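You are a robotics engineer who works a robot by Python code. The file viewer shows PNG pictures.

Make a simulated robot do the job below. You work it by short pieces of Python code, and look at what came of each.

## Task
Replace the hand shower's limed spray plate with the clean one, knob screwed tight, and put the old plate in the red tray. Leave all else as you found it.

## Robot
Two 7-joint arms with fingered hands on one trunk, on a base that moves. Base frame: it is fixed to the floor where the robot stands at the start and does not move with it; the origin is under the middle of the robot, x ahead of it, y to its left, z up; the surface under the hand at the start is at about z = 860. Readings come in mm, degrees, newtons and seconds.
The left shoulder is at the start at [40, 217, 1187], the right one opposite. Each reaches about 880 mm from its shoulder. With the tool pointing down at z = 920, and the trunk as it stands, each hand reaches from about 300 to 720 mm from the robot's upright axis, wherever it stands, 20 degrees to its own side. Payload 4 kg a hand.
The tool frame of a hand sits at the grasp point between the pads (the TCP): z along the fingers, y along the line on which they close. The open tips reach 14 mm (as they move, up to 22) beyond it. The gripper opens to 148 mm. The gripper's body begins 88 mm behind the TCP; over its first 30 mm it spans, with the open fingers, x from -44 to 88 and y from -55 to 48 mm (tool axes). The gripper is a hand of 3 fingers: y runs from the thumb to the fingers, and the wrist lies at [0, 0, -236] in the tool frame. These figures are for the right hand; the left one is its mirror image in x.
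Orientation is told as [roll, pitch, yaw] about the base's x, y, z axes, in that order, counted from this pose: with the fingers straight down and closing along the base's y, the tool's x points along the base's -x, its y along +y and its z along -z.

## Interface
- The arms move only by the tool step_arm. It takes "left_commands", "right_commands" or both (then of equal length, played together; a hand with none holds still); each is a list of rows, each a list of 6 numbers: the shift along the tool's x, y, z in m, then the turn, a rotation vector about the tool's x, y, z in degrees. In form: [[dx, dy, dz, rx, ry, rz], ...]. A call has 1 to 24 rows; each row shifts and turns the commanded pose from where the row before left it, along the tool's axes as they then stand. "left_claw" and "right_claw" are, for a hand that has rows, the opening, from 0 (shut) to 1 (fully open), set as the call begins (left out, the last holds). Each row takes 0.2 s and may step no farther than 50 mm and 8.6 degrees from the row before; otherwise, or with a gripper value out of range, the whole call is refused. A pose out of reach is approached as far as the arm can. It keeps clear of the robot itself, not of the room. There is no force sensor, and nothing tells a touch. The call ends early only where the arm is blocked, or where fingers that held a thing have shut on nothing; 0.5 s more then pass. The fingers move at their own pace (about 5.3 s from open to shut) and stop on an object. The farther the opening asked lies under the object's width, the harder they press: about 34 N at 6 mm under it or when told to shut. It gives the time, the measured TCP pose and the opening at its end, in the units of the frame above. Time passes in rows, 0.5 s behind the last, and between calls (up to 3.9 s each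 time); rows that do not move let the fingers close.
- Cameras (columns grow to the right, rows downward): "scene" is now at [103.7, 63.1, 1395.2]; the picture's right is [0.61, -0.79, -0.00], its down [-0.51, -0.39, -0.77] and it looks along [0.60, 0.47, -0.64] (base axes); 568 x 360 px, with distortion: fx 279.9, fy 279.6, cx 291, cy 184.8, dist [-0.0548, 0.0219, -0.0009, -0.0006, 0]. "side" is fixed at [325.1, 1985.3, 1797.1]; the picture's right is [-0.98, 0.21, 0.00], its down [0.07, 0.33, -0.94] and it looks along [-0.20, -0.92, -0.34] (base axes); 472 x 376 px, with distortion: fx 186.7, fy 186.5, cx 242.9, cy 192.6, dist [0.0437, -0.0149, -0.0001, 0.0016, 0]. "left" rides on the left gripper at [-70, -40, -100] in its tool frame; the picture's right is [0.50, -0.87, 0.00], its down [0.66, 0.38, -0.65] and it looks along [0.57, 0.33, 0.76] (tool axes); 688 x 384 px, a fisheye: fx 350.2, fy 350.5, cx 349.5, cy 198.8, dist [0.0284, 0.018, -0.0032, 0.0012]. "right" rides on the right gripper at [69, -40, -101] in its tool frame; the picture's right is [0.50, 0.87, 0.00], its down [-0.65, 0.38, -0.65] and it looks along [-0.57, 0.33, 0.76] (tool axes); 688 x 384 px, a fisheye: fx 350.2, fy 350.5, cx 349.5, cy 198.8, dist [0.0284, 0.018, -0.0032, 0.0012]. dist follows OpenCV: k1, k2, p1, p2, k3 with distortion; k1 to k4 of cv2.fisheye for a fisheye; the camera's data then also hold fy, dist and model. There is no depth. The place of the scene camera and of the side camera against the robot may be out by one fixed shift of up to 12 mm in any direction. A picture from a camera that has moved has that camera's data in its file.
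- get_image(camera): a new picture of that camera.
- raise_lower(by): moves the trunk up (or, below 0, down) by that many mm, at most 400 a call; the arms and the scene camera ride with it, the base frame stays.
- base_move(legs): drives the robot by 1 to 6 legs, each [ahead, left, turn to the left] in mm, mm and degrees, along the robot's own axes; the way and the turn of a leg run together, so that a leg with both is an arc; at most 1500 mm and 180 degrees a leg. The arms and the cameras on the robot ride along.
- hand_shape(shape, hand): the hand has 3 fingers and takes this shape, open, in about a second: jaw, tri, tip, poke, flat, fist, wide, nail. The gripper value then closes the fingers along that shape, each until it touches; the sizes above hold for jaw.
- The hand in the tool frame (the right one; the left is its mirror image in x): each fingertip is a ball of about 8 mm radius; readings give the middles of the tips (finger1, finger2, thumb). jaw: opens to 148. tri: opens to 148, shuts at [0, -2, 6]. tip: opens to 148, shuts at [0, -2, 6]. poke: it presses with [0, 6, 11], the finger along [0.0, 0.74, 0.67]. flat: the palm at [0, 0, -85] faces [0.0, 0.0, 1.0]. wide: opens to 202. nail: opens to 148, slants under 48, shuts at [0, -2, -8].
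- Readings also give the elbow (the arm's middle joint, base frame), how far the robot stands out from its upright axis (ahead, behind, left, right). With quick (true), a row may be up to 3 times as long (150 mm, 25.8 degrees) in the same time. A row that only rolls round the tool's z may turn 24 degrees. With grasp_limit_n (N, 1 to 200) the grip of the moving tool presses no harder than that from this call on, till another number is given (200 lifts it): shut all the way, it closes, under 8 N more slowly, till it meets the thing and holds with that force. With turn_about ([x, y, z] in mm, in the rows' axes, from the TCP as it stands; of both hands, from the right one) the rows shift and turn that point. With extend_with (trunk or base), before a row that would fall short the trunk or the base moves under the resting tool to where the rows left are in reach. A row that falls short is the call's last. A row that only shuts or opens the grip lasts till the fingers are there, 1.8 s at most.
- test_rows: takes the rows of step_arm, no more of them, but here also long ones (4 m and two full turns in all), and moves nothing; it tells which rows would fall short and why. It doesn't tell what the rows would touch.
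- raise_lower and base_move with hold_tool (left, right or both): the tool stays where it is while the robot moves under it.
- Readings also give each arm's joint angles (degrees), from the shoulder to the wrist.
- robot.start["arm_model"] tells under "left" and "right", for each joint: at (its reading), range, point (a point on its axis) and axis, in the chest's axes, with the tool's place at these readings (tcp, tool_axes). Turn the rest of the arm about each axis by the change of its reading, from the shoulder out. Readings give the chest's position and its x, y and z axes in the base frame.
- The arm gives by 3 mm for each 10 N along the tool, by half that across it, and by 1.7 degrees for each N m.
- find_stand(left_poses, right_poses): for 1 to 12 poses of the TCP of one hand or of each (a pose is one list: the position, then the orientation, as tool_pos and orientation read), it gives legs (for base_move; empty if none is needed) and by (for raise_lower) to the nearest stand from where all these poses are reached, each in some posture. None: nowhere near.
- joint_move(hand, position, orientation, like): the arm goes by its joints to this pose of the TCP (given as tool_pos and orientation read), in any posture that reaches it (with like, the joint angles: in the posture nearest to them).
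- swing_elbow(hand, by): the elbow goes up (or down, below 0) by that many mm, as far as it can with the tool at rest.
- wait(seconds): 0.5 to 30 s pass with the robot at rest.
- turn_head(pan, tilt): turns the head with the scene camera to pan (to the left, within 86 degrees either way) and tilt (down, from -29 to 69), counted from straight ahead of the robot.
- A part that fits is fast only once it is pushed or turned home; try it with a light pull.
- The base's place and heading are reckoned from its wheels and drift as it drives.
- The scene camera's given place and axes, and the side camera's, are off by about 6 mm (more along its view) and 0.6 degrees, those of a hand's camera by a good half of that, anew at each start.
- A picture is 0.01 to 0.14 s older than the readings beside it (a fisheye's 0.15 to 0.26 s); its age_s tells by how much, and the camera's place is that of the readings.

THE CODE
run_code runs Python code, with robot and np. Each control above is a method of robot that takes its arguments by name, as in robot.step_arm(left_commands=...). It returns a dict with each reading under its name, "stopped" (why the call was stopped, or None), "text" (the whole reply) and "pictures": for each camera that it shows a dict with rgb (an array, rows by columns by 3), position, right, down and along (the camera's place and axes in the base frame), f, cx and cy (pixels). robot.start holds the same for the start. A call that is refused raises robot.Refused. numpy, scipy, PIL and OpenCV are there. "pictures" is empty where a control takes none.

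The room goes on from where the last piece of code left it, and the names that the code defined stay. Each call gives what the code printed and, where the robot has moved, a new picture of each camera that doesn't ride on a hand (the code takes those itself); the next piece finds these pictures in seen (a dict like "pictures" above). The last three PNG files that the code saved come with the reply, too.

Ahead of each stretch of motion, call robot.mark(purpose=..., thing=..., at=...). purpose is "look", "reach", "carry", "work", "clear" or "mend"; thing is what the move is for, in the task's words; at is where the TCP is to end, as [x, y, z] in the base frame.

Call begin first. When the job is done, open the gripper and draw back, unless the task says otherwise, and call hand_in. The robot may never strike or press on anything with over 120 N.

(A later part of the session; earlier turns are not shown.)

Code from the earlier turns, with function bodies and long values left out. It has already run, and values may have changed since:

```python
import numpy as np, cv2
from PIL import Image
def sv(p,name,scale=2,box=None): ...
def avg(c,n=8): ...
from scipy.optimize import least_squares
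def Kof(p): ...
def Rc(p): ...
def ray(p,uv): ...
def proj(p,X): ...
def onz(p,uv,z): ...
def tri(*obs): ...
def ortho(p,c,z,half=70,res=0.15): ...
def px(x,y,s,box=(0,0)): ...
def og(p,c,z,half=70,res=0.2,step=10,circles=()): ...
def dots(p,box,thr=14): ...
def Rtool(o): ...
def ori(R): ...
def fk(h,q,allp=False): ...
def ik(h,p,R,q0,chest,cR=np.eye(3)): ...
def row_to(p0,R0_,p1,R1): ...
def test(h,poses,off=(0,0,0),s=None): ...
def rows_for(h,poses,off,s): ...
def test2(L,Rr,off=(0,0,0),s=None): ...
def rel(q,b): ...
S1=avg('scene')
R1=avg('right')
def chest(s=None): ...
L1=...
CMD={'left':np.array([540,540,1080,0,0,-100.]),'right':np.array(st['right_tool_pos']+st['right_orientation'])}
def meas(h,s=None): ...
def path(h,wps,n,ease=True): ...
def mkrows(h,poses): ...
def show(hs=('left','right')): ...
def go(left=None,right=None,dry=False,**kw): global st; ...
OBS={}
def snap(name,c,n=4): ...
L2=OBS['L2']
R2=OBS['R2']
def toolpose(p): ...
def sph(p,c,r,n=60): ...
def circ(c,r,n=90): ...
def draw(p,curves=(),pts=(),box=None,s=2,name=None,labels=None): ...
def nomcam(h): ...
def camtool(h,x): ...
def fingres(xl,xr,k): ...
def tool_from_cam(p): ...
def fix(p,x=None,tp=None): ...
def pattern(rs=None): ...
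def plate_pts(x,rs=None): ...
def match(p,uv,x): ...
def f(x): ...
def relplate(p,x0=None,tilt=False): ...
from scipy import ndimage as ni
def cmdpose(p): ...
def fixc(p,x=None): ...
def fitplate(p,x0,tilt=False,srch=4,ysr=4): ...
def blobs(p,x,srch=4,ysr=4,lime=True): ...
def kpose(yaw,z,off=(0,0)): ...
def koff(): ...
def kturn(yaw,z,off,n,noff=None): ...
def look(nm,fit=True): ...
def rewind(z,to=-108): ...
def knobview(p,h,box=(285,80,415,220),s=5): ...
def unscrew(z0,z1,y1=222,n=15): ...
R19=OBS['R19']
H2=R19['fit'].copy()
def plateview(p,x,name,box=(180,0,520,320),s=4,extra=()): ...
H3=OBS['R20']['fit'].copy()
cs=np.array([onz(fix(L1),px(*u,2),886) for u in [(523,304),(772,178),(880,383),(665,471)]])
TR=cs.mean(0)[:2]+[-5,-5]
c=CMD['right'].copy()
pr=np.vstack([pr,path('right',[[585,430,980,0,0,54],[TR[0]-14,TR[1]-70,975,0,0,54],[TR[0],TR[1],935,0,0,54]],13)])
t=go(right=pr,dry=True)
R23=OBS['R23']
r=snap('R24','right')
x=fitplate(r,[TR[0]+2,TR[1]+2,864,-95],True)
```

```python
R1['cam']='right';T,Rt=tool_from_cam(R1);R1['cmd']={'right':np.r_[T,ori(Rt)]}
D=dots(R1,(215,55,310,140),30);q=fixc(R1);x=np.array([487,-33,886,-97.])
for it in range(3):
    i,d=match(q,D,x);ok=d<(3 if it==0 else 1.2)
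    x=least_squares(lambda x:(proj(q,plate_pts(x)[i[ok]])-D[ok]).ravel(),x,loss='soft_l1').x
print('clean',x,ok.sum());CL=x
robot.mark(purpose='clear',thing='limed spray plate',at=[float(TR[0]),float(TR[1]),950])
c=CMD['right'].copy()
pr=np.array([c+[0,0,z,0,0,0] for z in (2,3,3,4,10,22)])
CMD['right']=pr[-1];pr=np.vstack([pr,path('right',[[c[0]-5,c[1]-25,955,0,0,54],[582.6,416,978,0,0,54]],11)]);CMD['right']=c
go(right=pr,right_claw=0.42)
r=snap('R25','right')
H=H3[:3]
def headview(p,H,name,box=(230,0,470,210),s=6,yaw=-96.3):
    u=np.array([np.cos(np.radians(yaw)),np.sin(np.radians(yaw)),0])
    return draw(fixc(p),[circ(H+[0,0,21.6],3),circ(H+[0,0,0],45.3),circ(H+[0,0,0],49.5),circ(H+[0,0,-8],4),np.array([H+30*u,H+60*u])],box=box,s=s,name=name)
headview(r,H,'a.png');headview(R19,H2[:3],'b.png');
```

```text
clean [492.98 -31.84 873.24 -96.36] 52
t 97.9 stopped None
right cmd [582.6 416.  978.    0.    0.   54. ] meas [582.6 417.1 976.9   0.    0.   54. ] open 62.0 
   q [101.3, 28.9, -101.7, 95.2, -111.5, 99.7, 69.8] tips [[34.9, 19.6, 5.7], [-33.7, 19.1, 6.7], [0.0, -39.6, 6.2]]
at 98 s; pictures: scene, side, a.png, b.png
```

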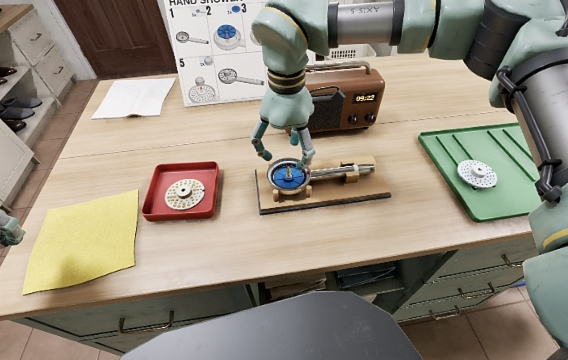

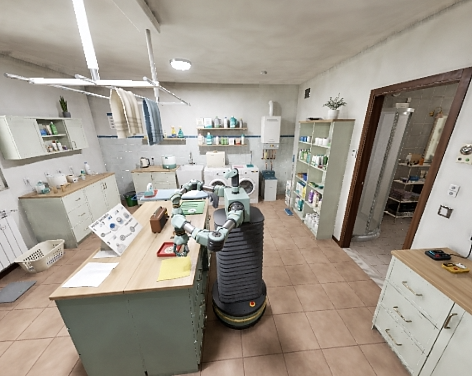

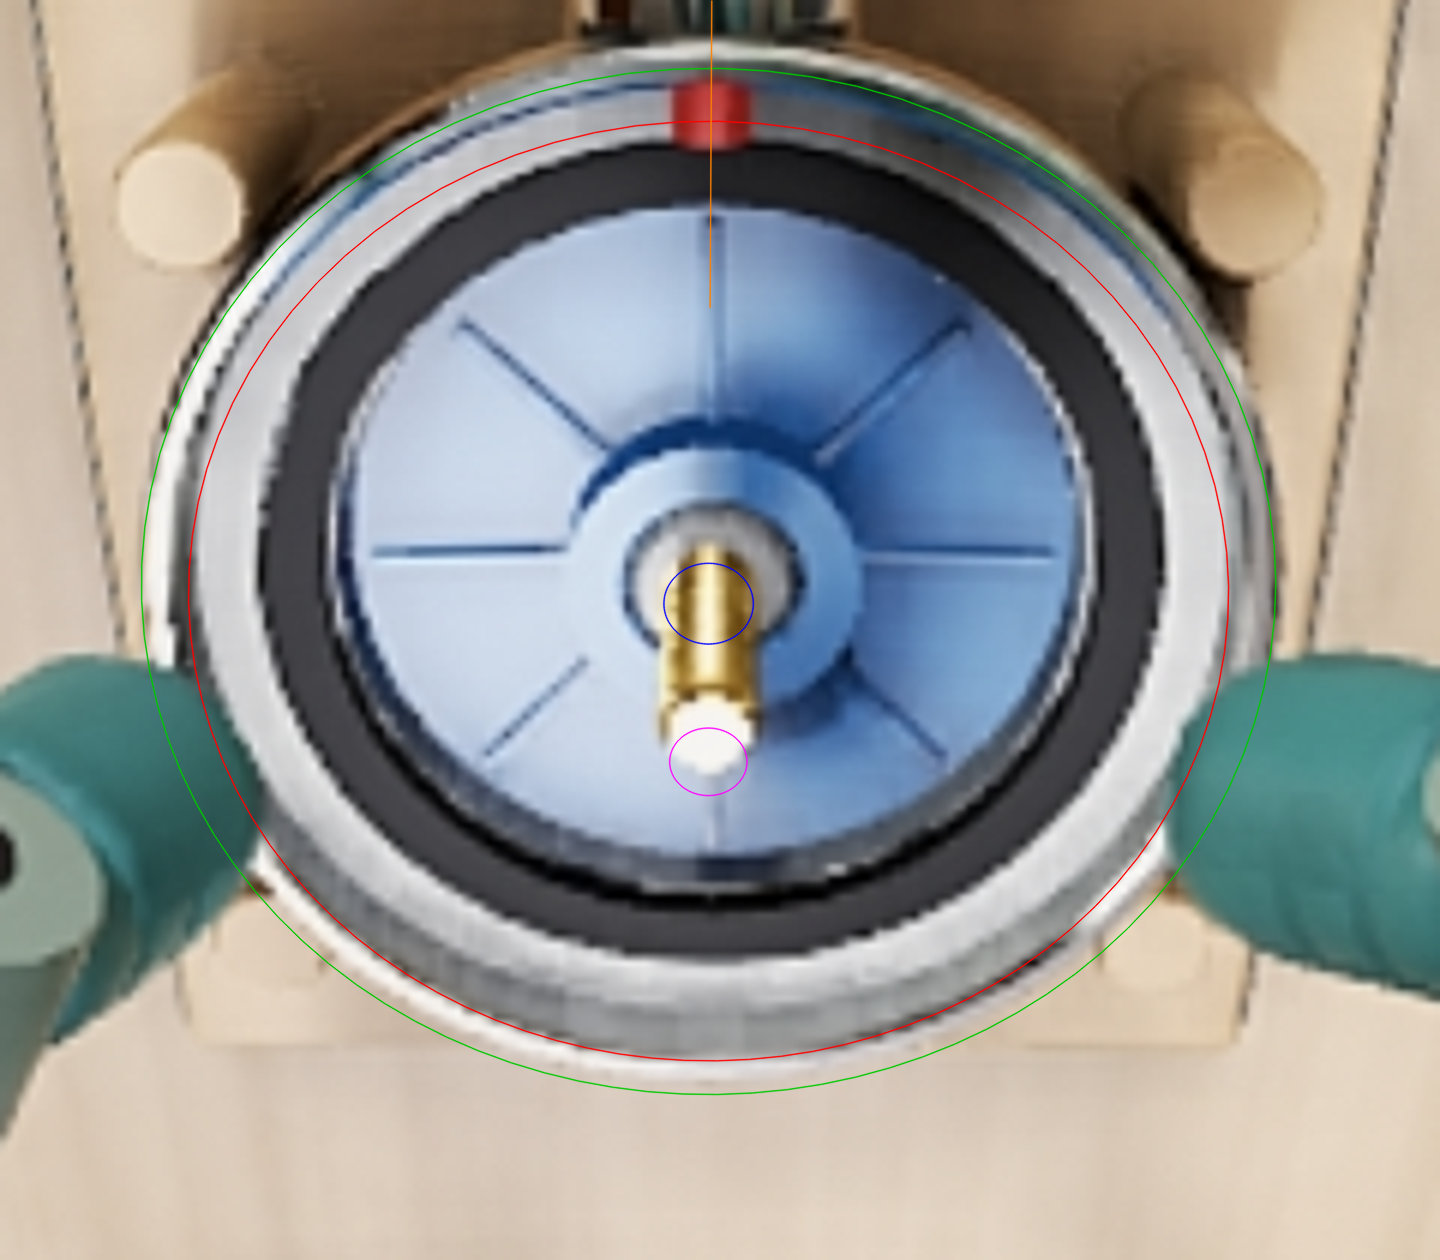

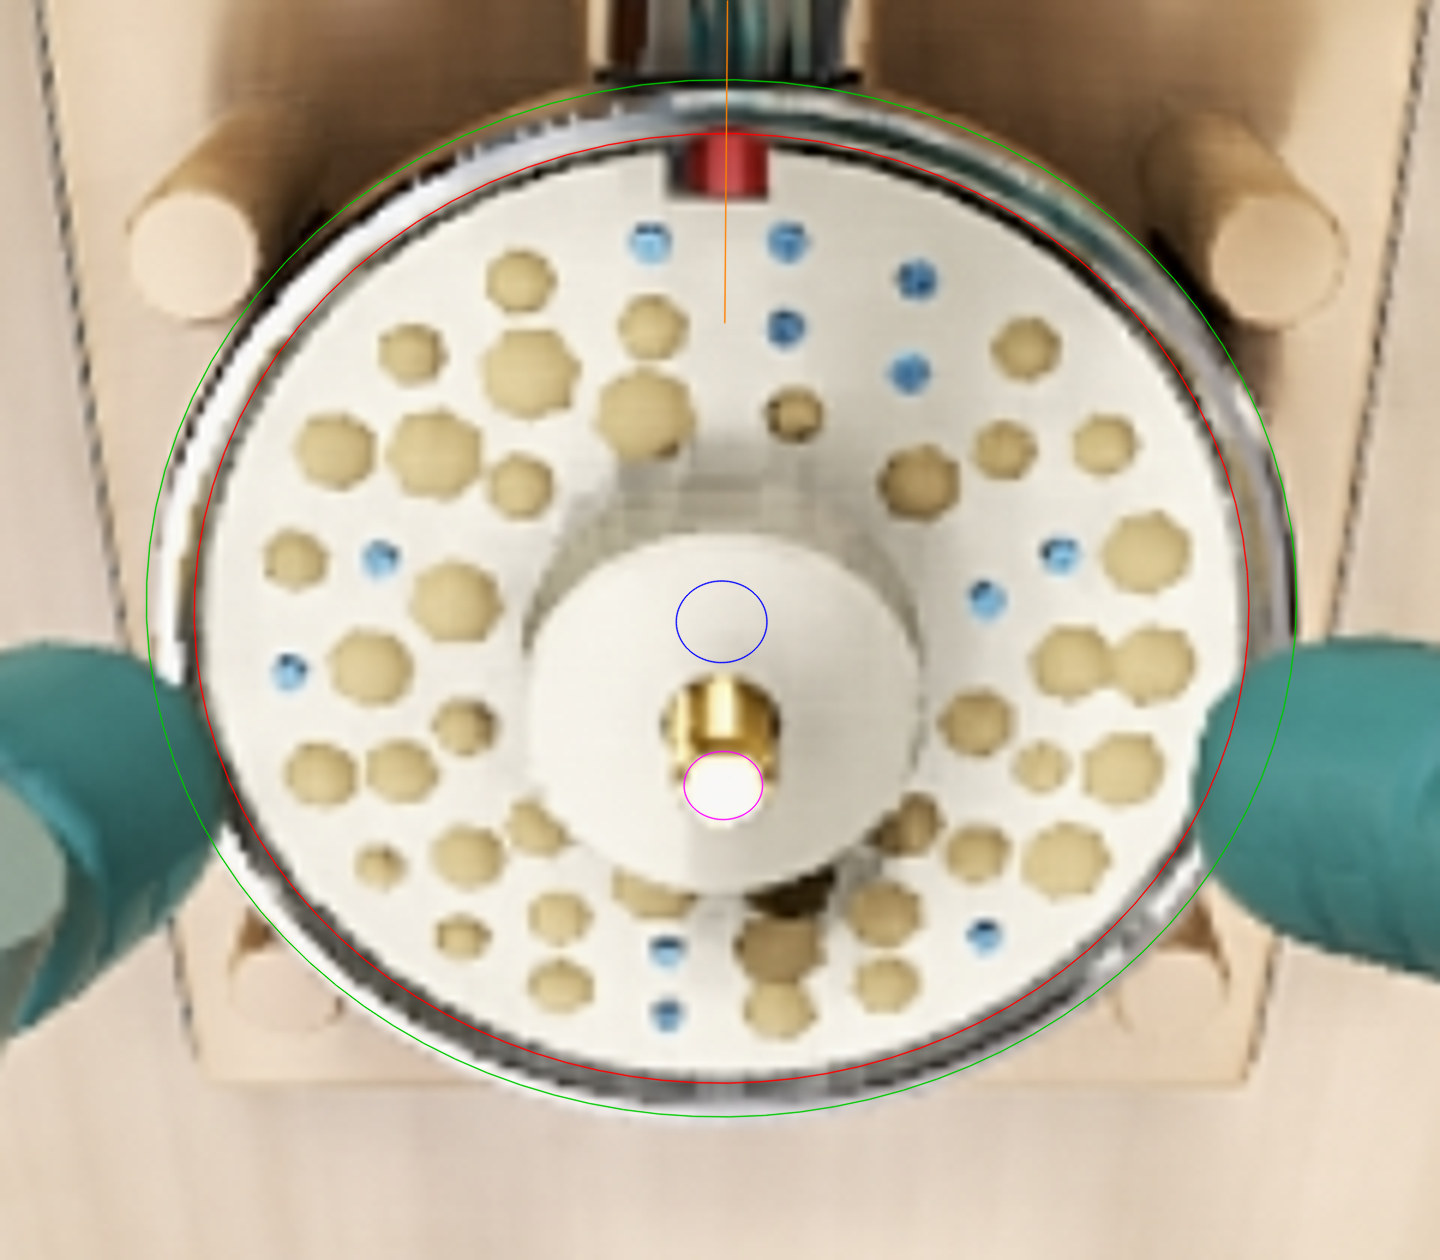

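```python
robot.mark(purpose='reach',thing='clean spray plate',at=[float(CL[0]),float(CL[1]),890])
pr=path('right',[[520,90,968,0,0,54],[CL[0],CL[1],930,0,0,54]],15)
t=go(right=pr,dry=True);print(t)
if t.startswith('every'):
    go(right=pr,right_claw=0.38)
    r=snap('R26','right');draw(r,name='b.png');x=fitplate(r,CL,True,srch=6);plateview(r,x,'a.png',s=3)
```

```text
every row is in reach
t 102.2 stopped None
right cmd [492.98 -31.84 930.     0.     0.    54.  ] meas [493.2 -32.4 928.6   0.    0.   54. ] open 56.6 
   q [106.6, 76.3, -115.5, 81.1, -114.5, 97.7, 9.6] tips [[31.8, 17.8, 5.8], [-31.0, 18.2, 6.2], [-0.1, -35.8, 5.7]]
plate [492.4  -32.29 877.34 -96.35  -0.02   0.09] minus tool [ -0.58  -0.45 -52.66] n 46 rms 0.16
at 102 s; pictures: scene, side, b.png, a.png
```

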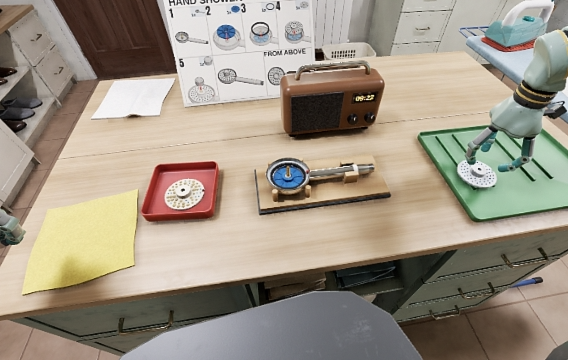

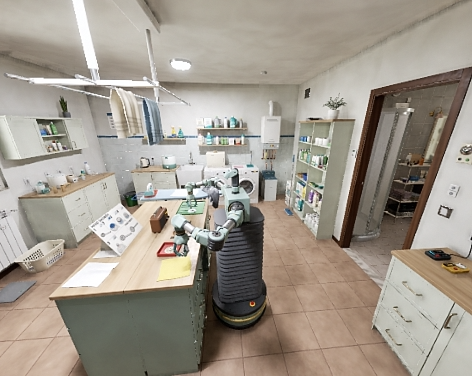

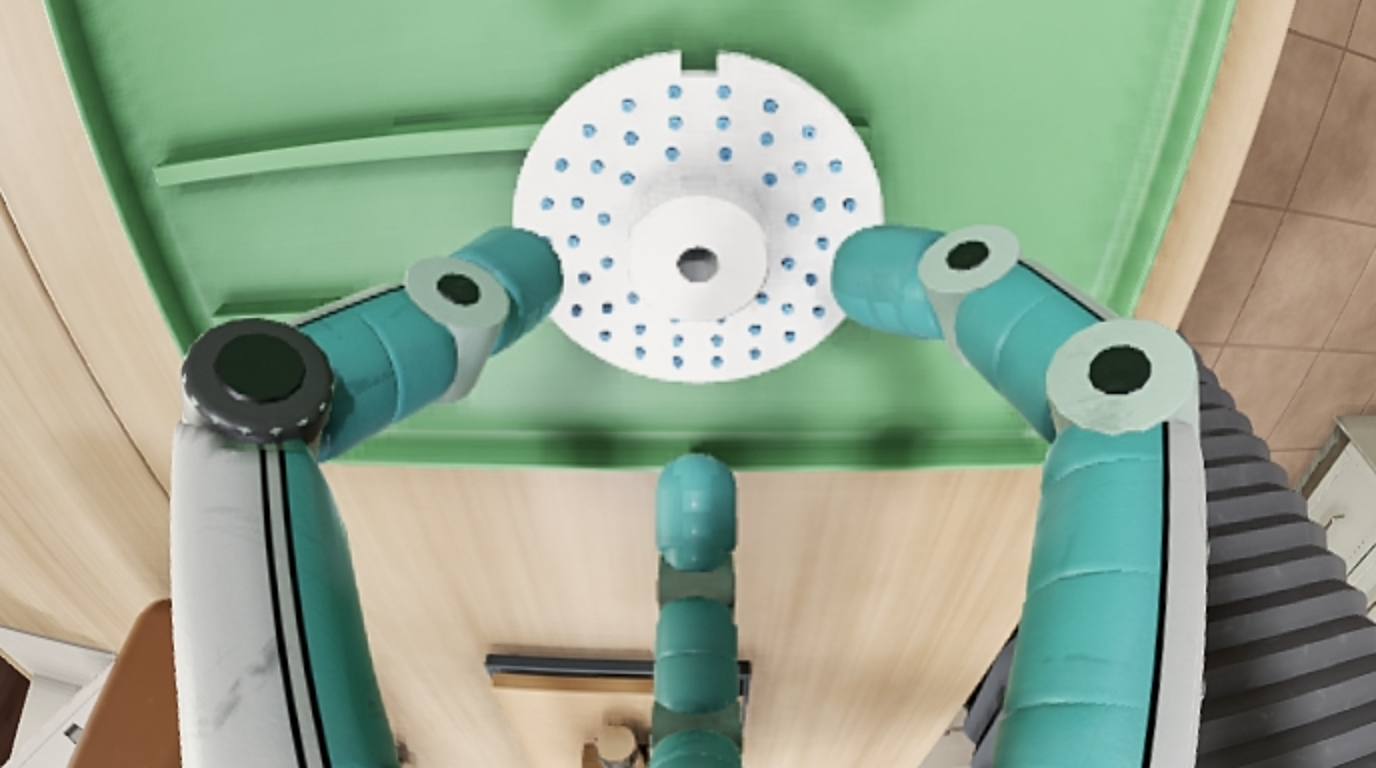

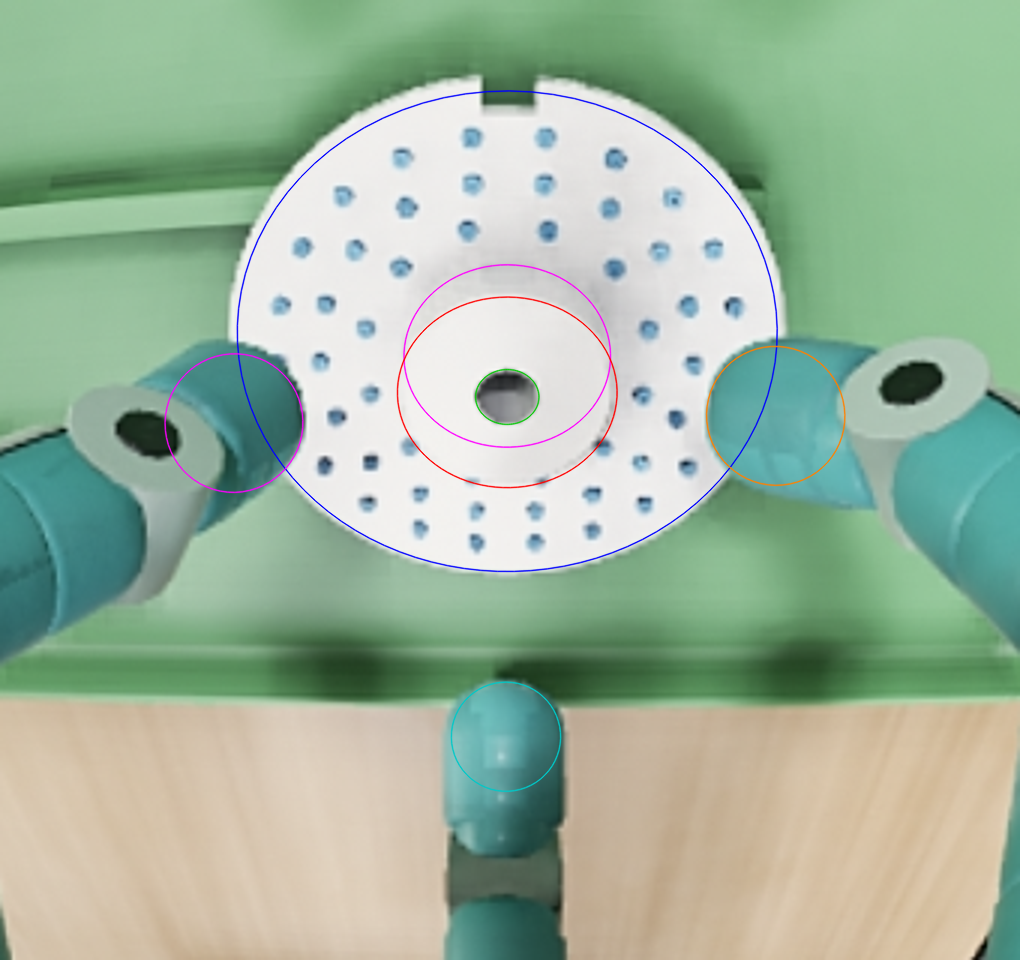

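```python
CL=OBS['R26']['fit'].copy()
g=np.array([CL[0]+.3,CL[1]+.1,892.6,0,0,54])
go(right=path('right',[g],7),right_claw=0.29)
r=snap('R27','right');x=fitplate(r,CL,True)
d=x[:3]-g[:3]-[-.4,-.1,-15.2];print('corr',d)
if np.abs(d).max()<3:
    g[:3]+=np.where(np.abs(d)>.4,d,0)
    go(right=[g]*5,right_claw=0.0,grasp_limit_n=12)
    r=snap('R28','right');x=fitplate(r,CL,True)
plateview(r,x,'a.png',s=3);
```

```text
t 104.2 stopped None
right cmd [492.7  -32.19 892.6    0.     0.    54.  ] meas [493.3 -31.6 891.5   0.    0.   54. ] open 41.7 
   q [100.5, 75.7, -114.8, 80.2, -111.6, 90.5, 12.4] tips [[25.1, 14.6, 5.9], [-26.4, 14.4, 5.7], [0.3, -29.2, 6.4]]
plate [491.72 -33.85 876.45 -96.34  -0.05   0.09] minus tool [ -0.98  -1.66 -16.15] n 35 rms 0.25
corr [-0.58 -1.56 -0.95]
t 105.7 stopped None
right cmd [492.12 -33.75 891.65   0.     0.    54.  ] meas [493.5 -32.8 892.4  -0.1   0.1  54. ] open 27.2 
   q [100.5, 75.8, -114.9, 80.2, -111.7, 90.5, 12.2] tips [[20.1, 12.7, 5.5], [-18.1, 9.5, 5.0], [0.6, -21.2, 6.6]]
plate [490.31 -34.01 875.74 -96.1    0.21   0.57] minus tool [ -1.81  -0.26 -15.9 ] n 31 rms 0.32
at 106 s; pictures: scene, side, a.png
```

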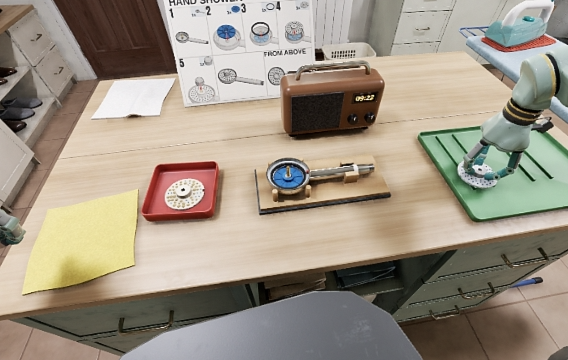

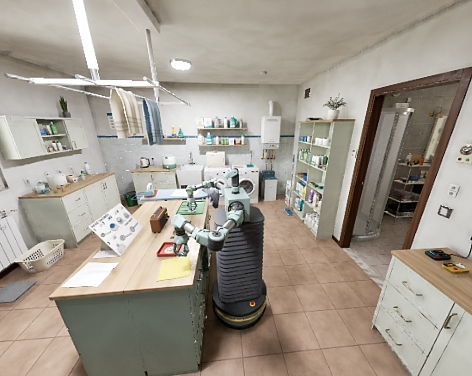

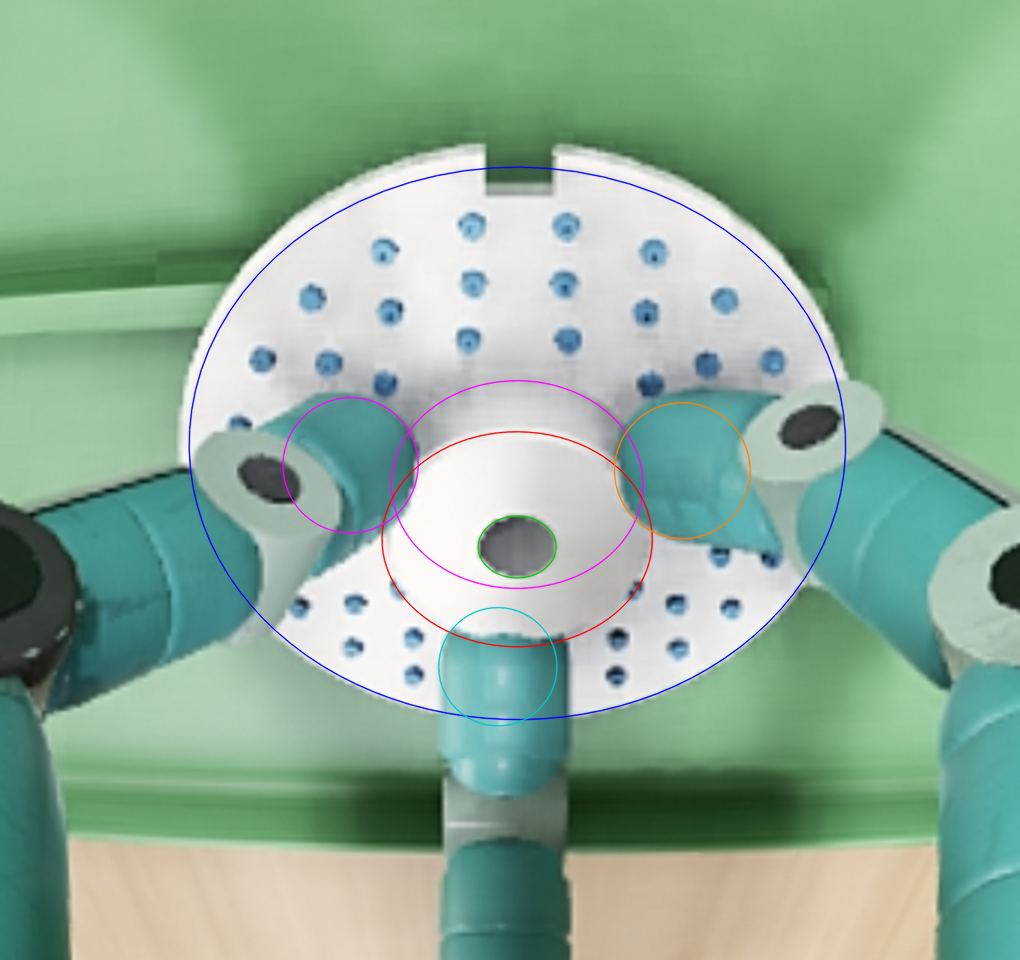

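```python
robot.mark(purpose='carry',thing='clean spray plate (into the shower head)',at=[583,416,925])
c=CMD['right'].copy()
pr=np.array([c+[0,0,z,0,0,0] for z in (0,2,6,13)])
CMD['right']=pr[-1];pr=np.vstack([pr,path('right',[[497,-10,945,0,0,54],[560,300,980,0,0,54],[583.6,416.2,960,0,0,54]],19)]);CMD['right']=c
t=go(right=pr,dry=True);print(t)
if t.startswith('every'):
    go(right=pr)
    r=snap('R29','right');x=fitplate(r,[583,416,944,-96],True);headview(r,H,'a.png',box=(180,0,520,260),s=4)
    S3=avg('scene');sv(S3,'b.png',10,(245,120,400,225))
```

```text
every row is in reach
t 111.4 stopped None
right cmd [583.6 416.2 960.    0.    0.   54. ] meas [583.1 419.1 959.7   0.1  -0.1  54. ] open 27.6 
   q [98.4, 28.9, -100.8, 94.9, -113.6, 99.1, 70.3] tips [[19.9, 12.3, 6.2], [-18.1, 9.5, 5.0], [0.6, -21.2, 6.6]]
plate [581.91 415.77 944.21 -95.76   1.12   0.02] minus tool [ -1.69  -0.43 -15.79] n 31 rms 0.26
at 111 s; pictures: scene, side, a.png, b.png
```

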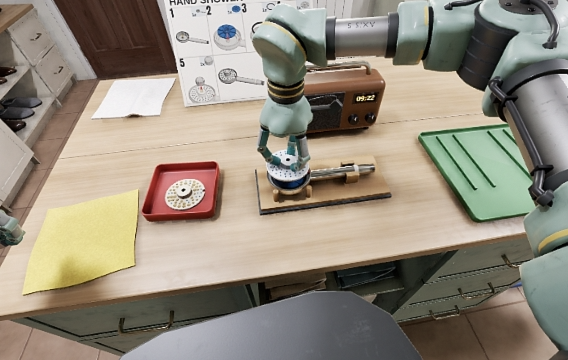

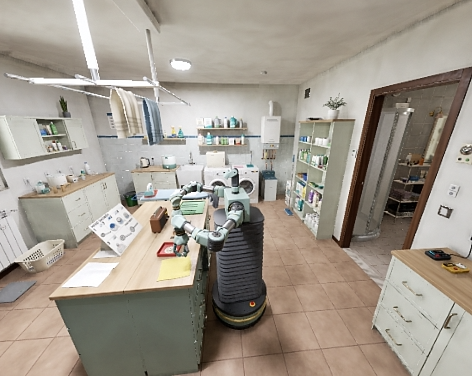

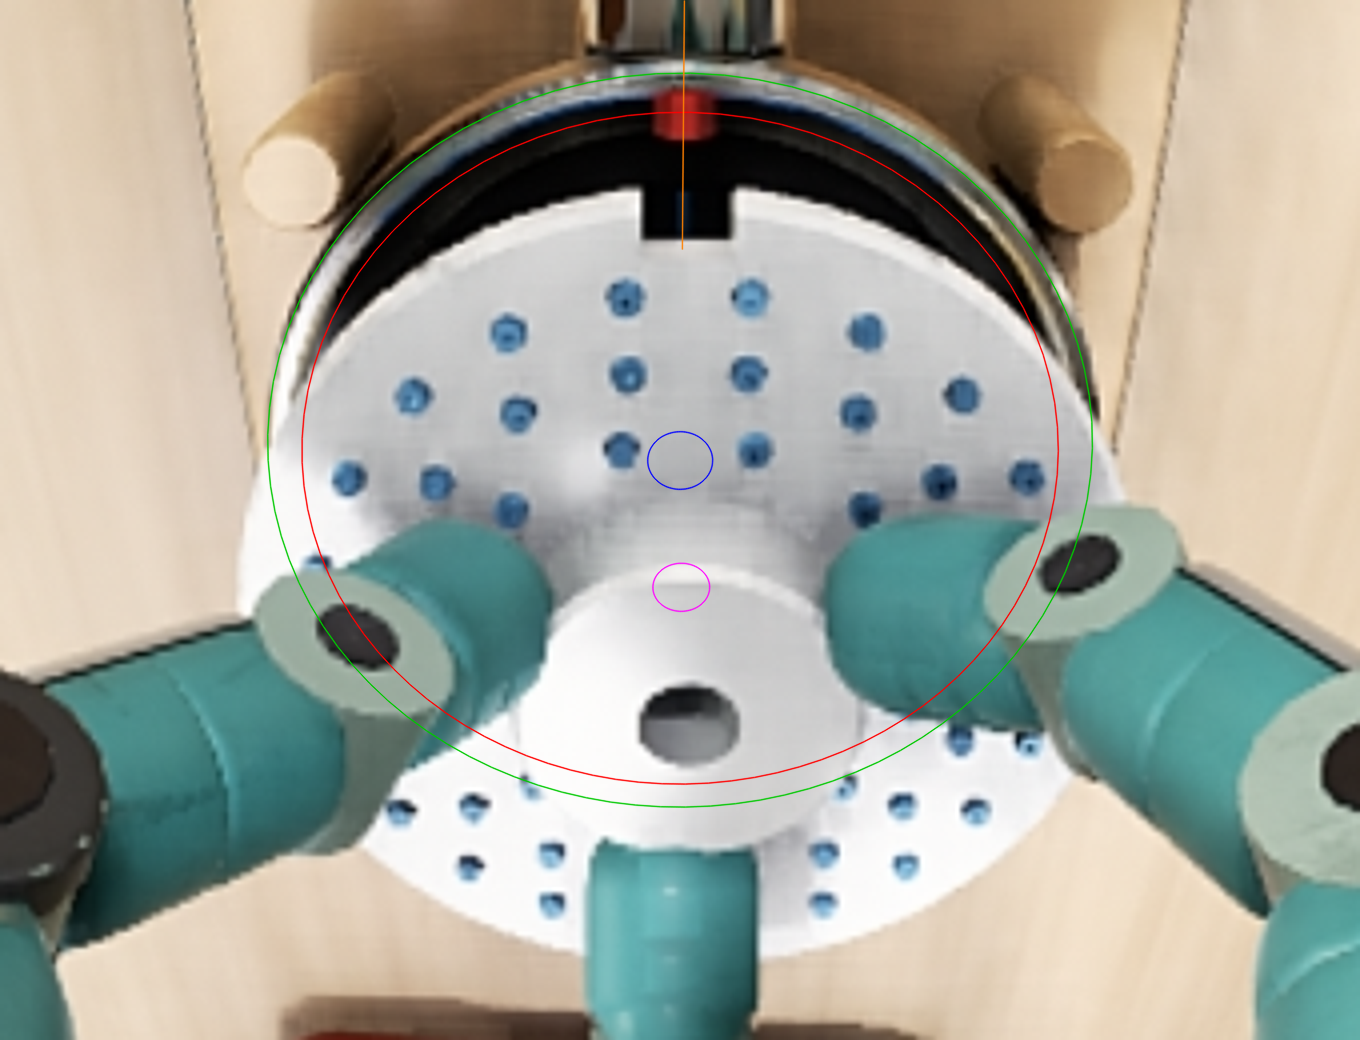

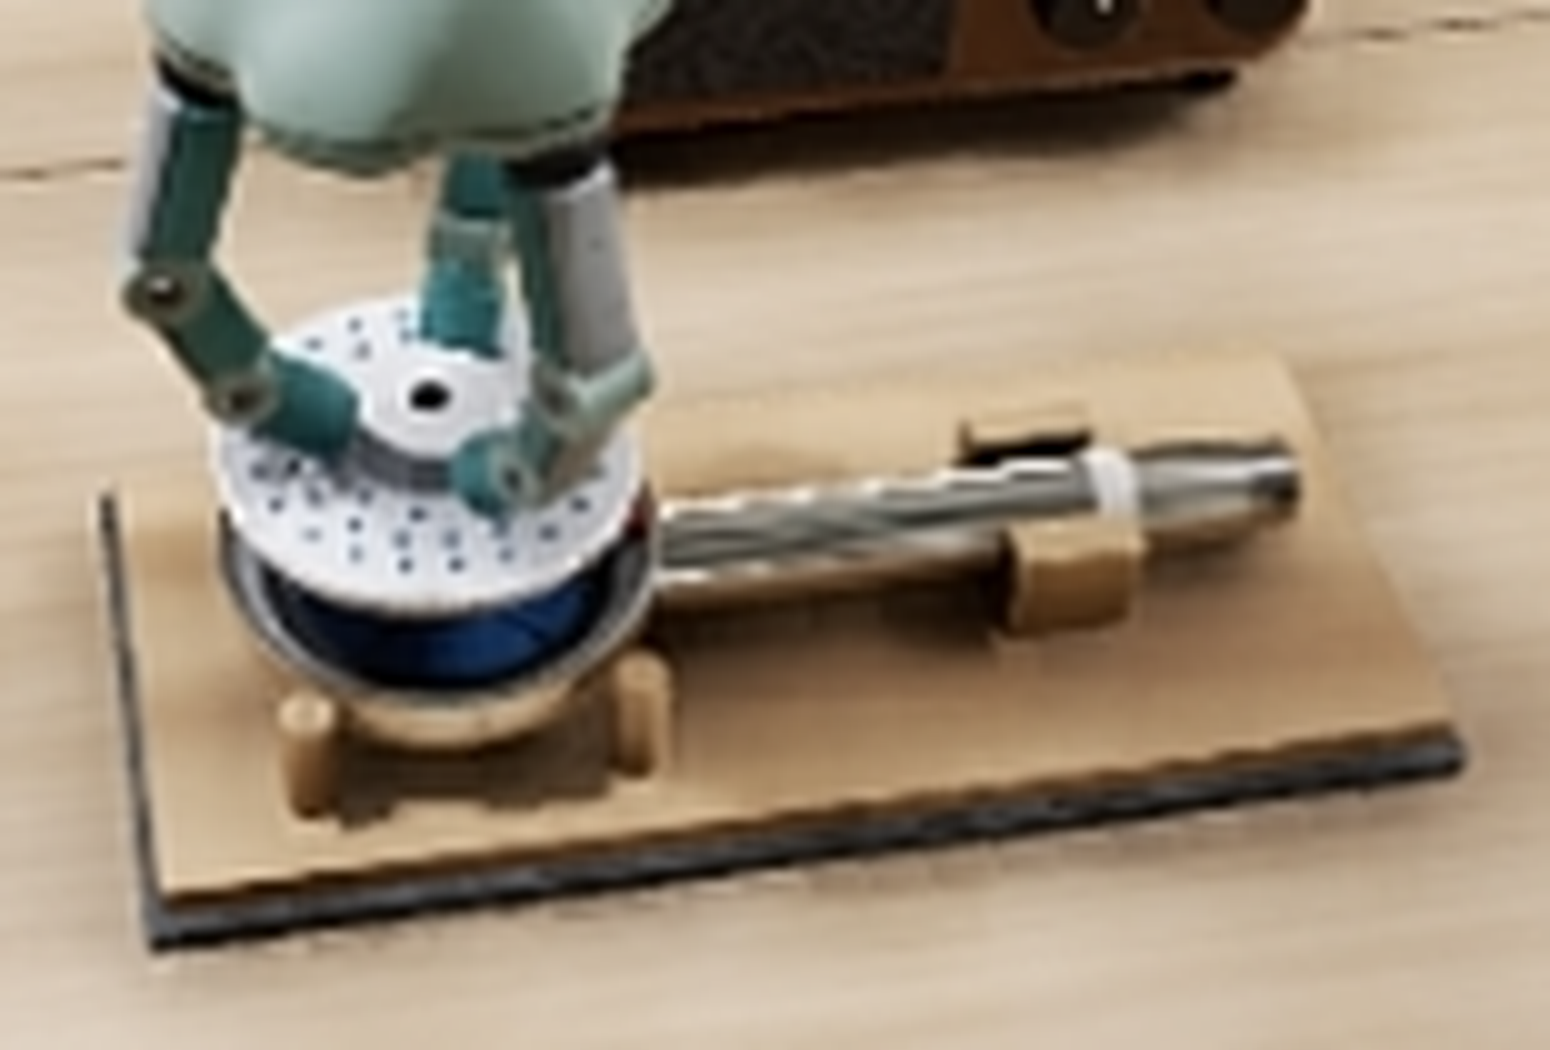

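```python
R20=OBS['R20'];R25=OBS['R25'];R29=OBS['R29'];R22=OBS['R22']
def strip(p,z=906,res=.1):
    return og(fixc(p),(578,378),z,half=60,res=res,step=5)[:,430:770]
Image.fromarray(np.hstack([strip(p) for p in (R19,R20,R22,R25,R29)])).save('a.png')
print([p['fit'][:3] for p in (R19,R20,R22,R29)])
def edgecircle(p,c,z,r,arc=(0,360),w=1.5,ch=None):
    q=fixc(p);g=q['rgb'].astype(np.float32);c=np.array(c,float)
    for it in range(3):
        ts=np.radians(np.arange(arc[0],arc[1],6));rs=np.arange(r-w,r+w,.05);pts=[];wt=[]
        for t in ts:
            X=np.c_[c[0]+rs*np.cos(t),c[1]+rs*np.sin(t),rs*0+z];uv=proj(q,X)
            v=np.array([ni.map_coordinates(g[...,k],[uv[:,1],uv[:,0]],order=1) for k in range(3)]).T
            d=np.linalg.norm(ni.gaussian_filter1d(v,5,axis=0,order=1),axis=1);k=d.argmax();pts.append(X[k,:2]);wt.append(min(d[k],4))
        pts=np.array(pts);wt=np.array(wt)/np.max(wt)
        s=least_squares(lambda x:wt*(np.linalg.norm(pts-x[:2],axis=1)-x[2]),[*c,r],loss='cauchy',f_scale=.15);c=s.x[:2];w=max(.8,w*.7)
    return s.x
for p in (R19,R20,R22,R25,R29):
    a=edgecircle(p,(620.5,374),906,5,w=2.2);b=edgecircle(p,(535,383.5),906,5,w=2.2);print(a,b,(a+b)[:2]/2,np.linalg.norm((a-b)[:2]).round(2))
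```

```text
[array([582.36, 415.54, 909.33]), array([582.57, 416.1 , 909.13]), array([581.82, 415.64, 918.31]), array([581.91, 415.77, 944.21])]
[620.49 375.28   5.31] [534.24 384.42   5.63] [577.36 379.85] 86.74
[620.93 375.96   5.33] [534.65 385.4    5.4 ] [577.79 380.68] 86.79
[621.42 375.9    5.34] [534.8  385.44   5.41] [578.11 380.67] 87.14
[620.59 372.64   5.28] [534.51 381.83   5.64] [577.55 377.24] 86.57
[620.84 373.57   5.3 ] [534.32 383.04   5.46] [577.58 378.3 ] 87.04
at 111 s; pictures: a.png
```

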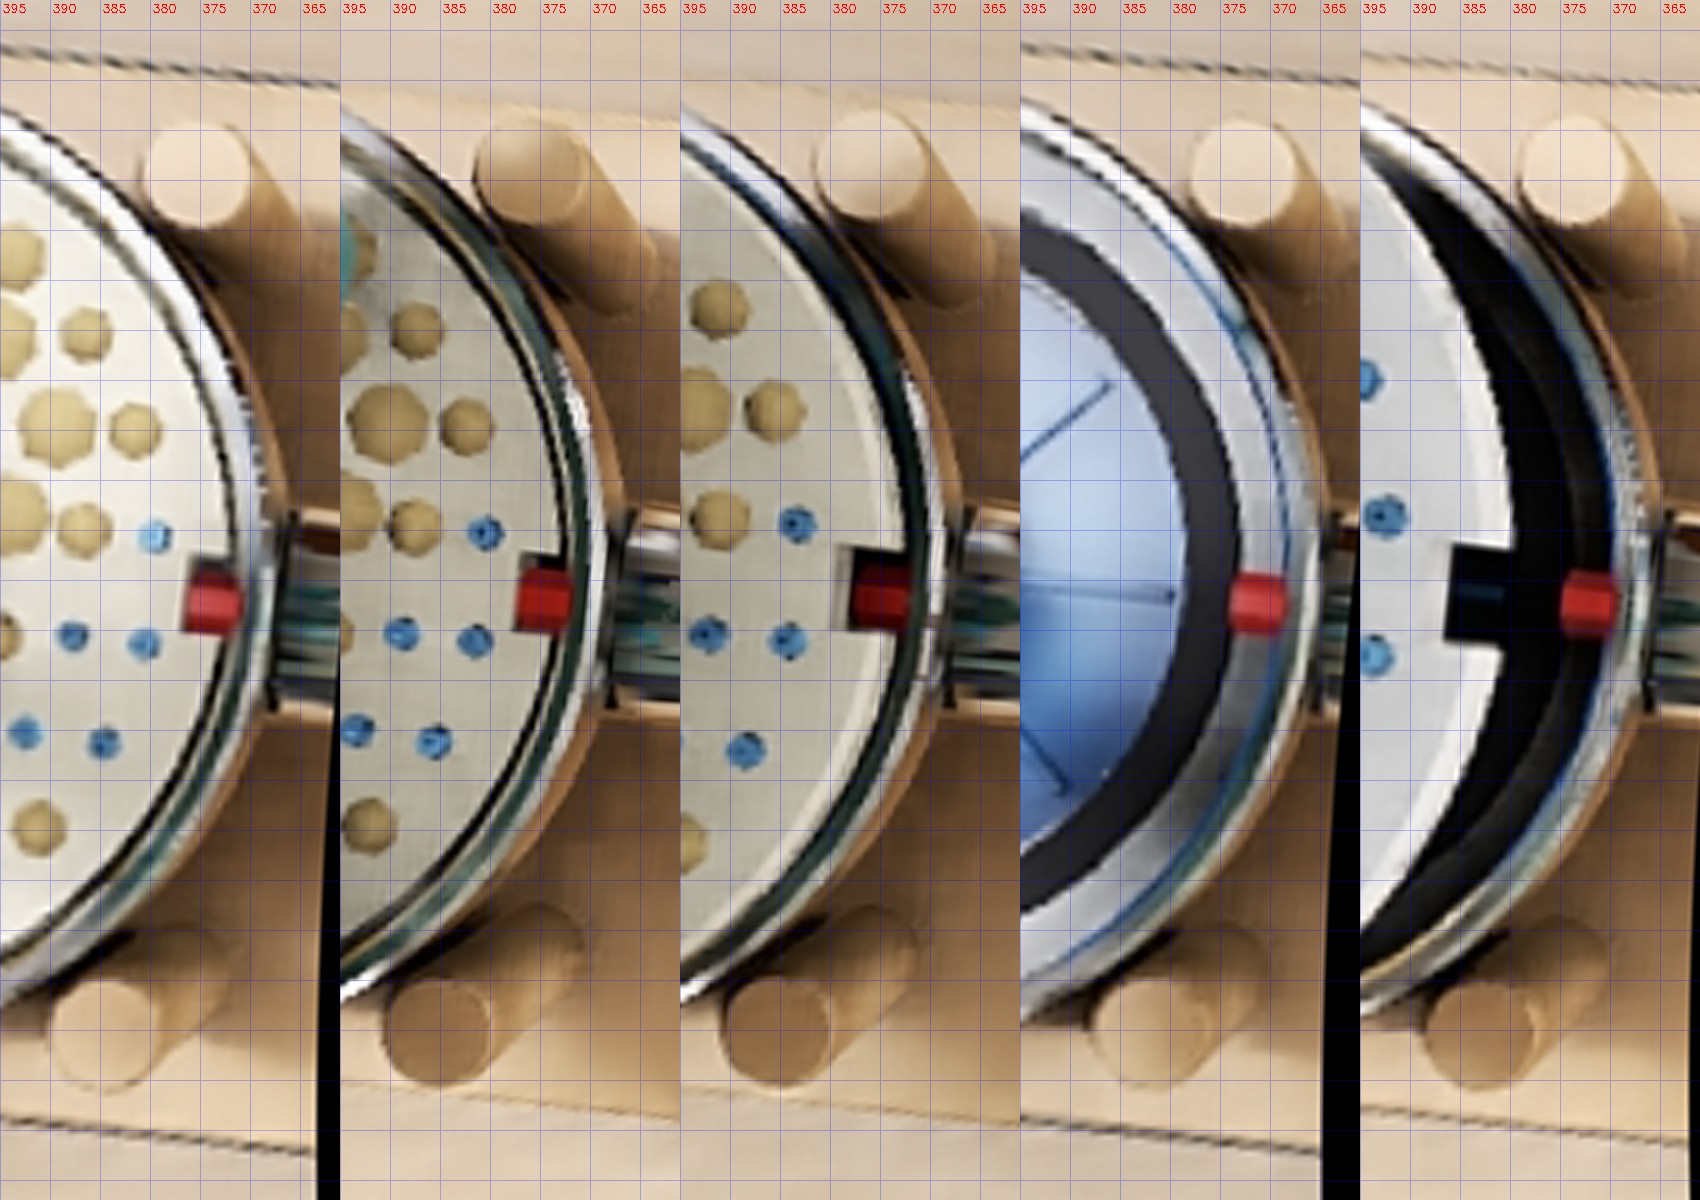

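```python
def align(nm):
    r=snap(nm,'right');c=CMD['right'];x=fitplate(r,[c[0]-1.7,c[1]-.4,c[2]-15.8,-96],True)
    a=edgecircle(r,(620.8,374.5),906,5.3,w=2.2);b=edgecircle(r,(534.5,384),906,5.3,w=2.2);m=(a+b)[:2]/2
    e=m+[4.9,35.7]-x[:2];print('pegs',a,b,m,'needed',e,'yaw err',round(-96.3-x[3],2))
    headview(r,np.r_[m+[4.9,35.7],909.1],'a.png',box=(180,0,520,260),s=4);return r,x,e
c=CMD['right'].copy()
go(right=path('right',[c+[.6,-1.5,-6,-.7,0,-.5]],4))
r,x,e=align('R30')
```

```text
t 112.5 stopped None
right cmd [584.2 414.7 954.   -0.7   0.   53.5] meas [583.5 414.5 954.9  -0.6   0.2  53.4] open 27.5 
   q [98.2, 29.0, -101.3, 95.5, -114.6, 98.8, 71.4] tips [[19.9, 12.3, 6.2], [-18.1, 9.5, 5.0], [0.6, -21.2, 6.6]]
plate [582.73 414.15 938.07 -96.01   0.67  -0.46] minus tool [ -1.47  -0.55 -15.93] n 29 rms 0.18
pegs [620.65 375.02   5.24] [535.15 384.74   5.45] [577.9  379.88] needed [0.07 1.43] yaw err -0.29
at 113 s; pictures: scene, side, a.png
```

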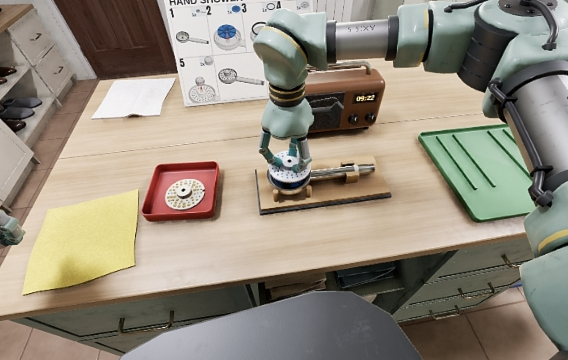

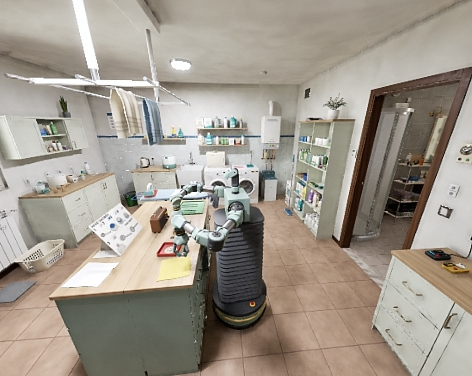

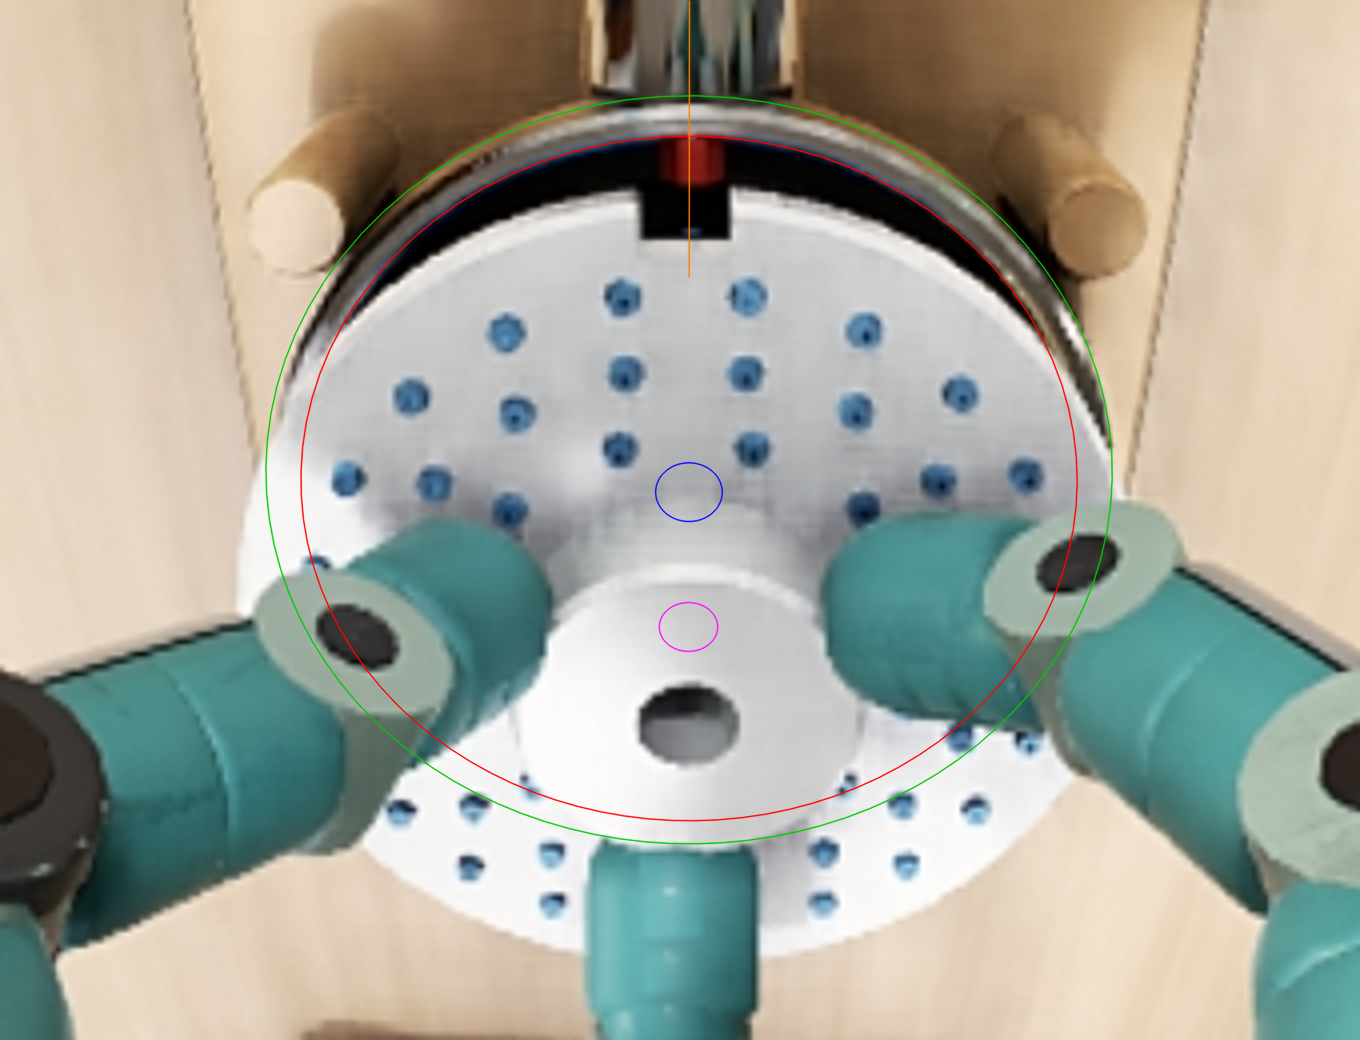

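```python
c=CMD['right'].copy();d=np.array([0,1.3,0,0,.2,-.4])
go(right=[c+d+[0,0,z,0,0,0] for z in (-1,-2.5,-4.5,-6.5,-8.5,-10.5)])
r,x,e=align('R31');print(tool_from_cam(r)[0])
```

```text
t 114.4 stopped None
right cmd [584.2 416.  943.5  -0.7   0.2  53.1] meas [583.4 415.9 942.5  -0.7   0.3  53.1] open 27.0 
   q [97.0, 28.8, -101.5, 95.3, -115.4, 98.0, 72.5] tips [[19.9, 12.3, 6.2], [-16.6, 9.8, 5.0], [0.6, -21.2, 6.6]]
plate [582.47 415.33 927.65 -95.75   0.02  -0.44] minus tool [ -1.73  -0.67 -15.85] n 30 rms 0.19
pegs [621.08 376.08   5.31] [534.83 385.48   5.39] [577.96 380.78] needed [0.38 1.15] yaw err -0.55
[584.33 417.15 942.15]
at 114 s; pictures: scene, side, a.png
```

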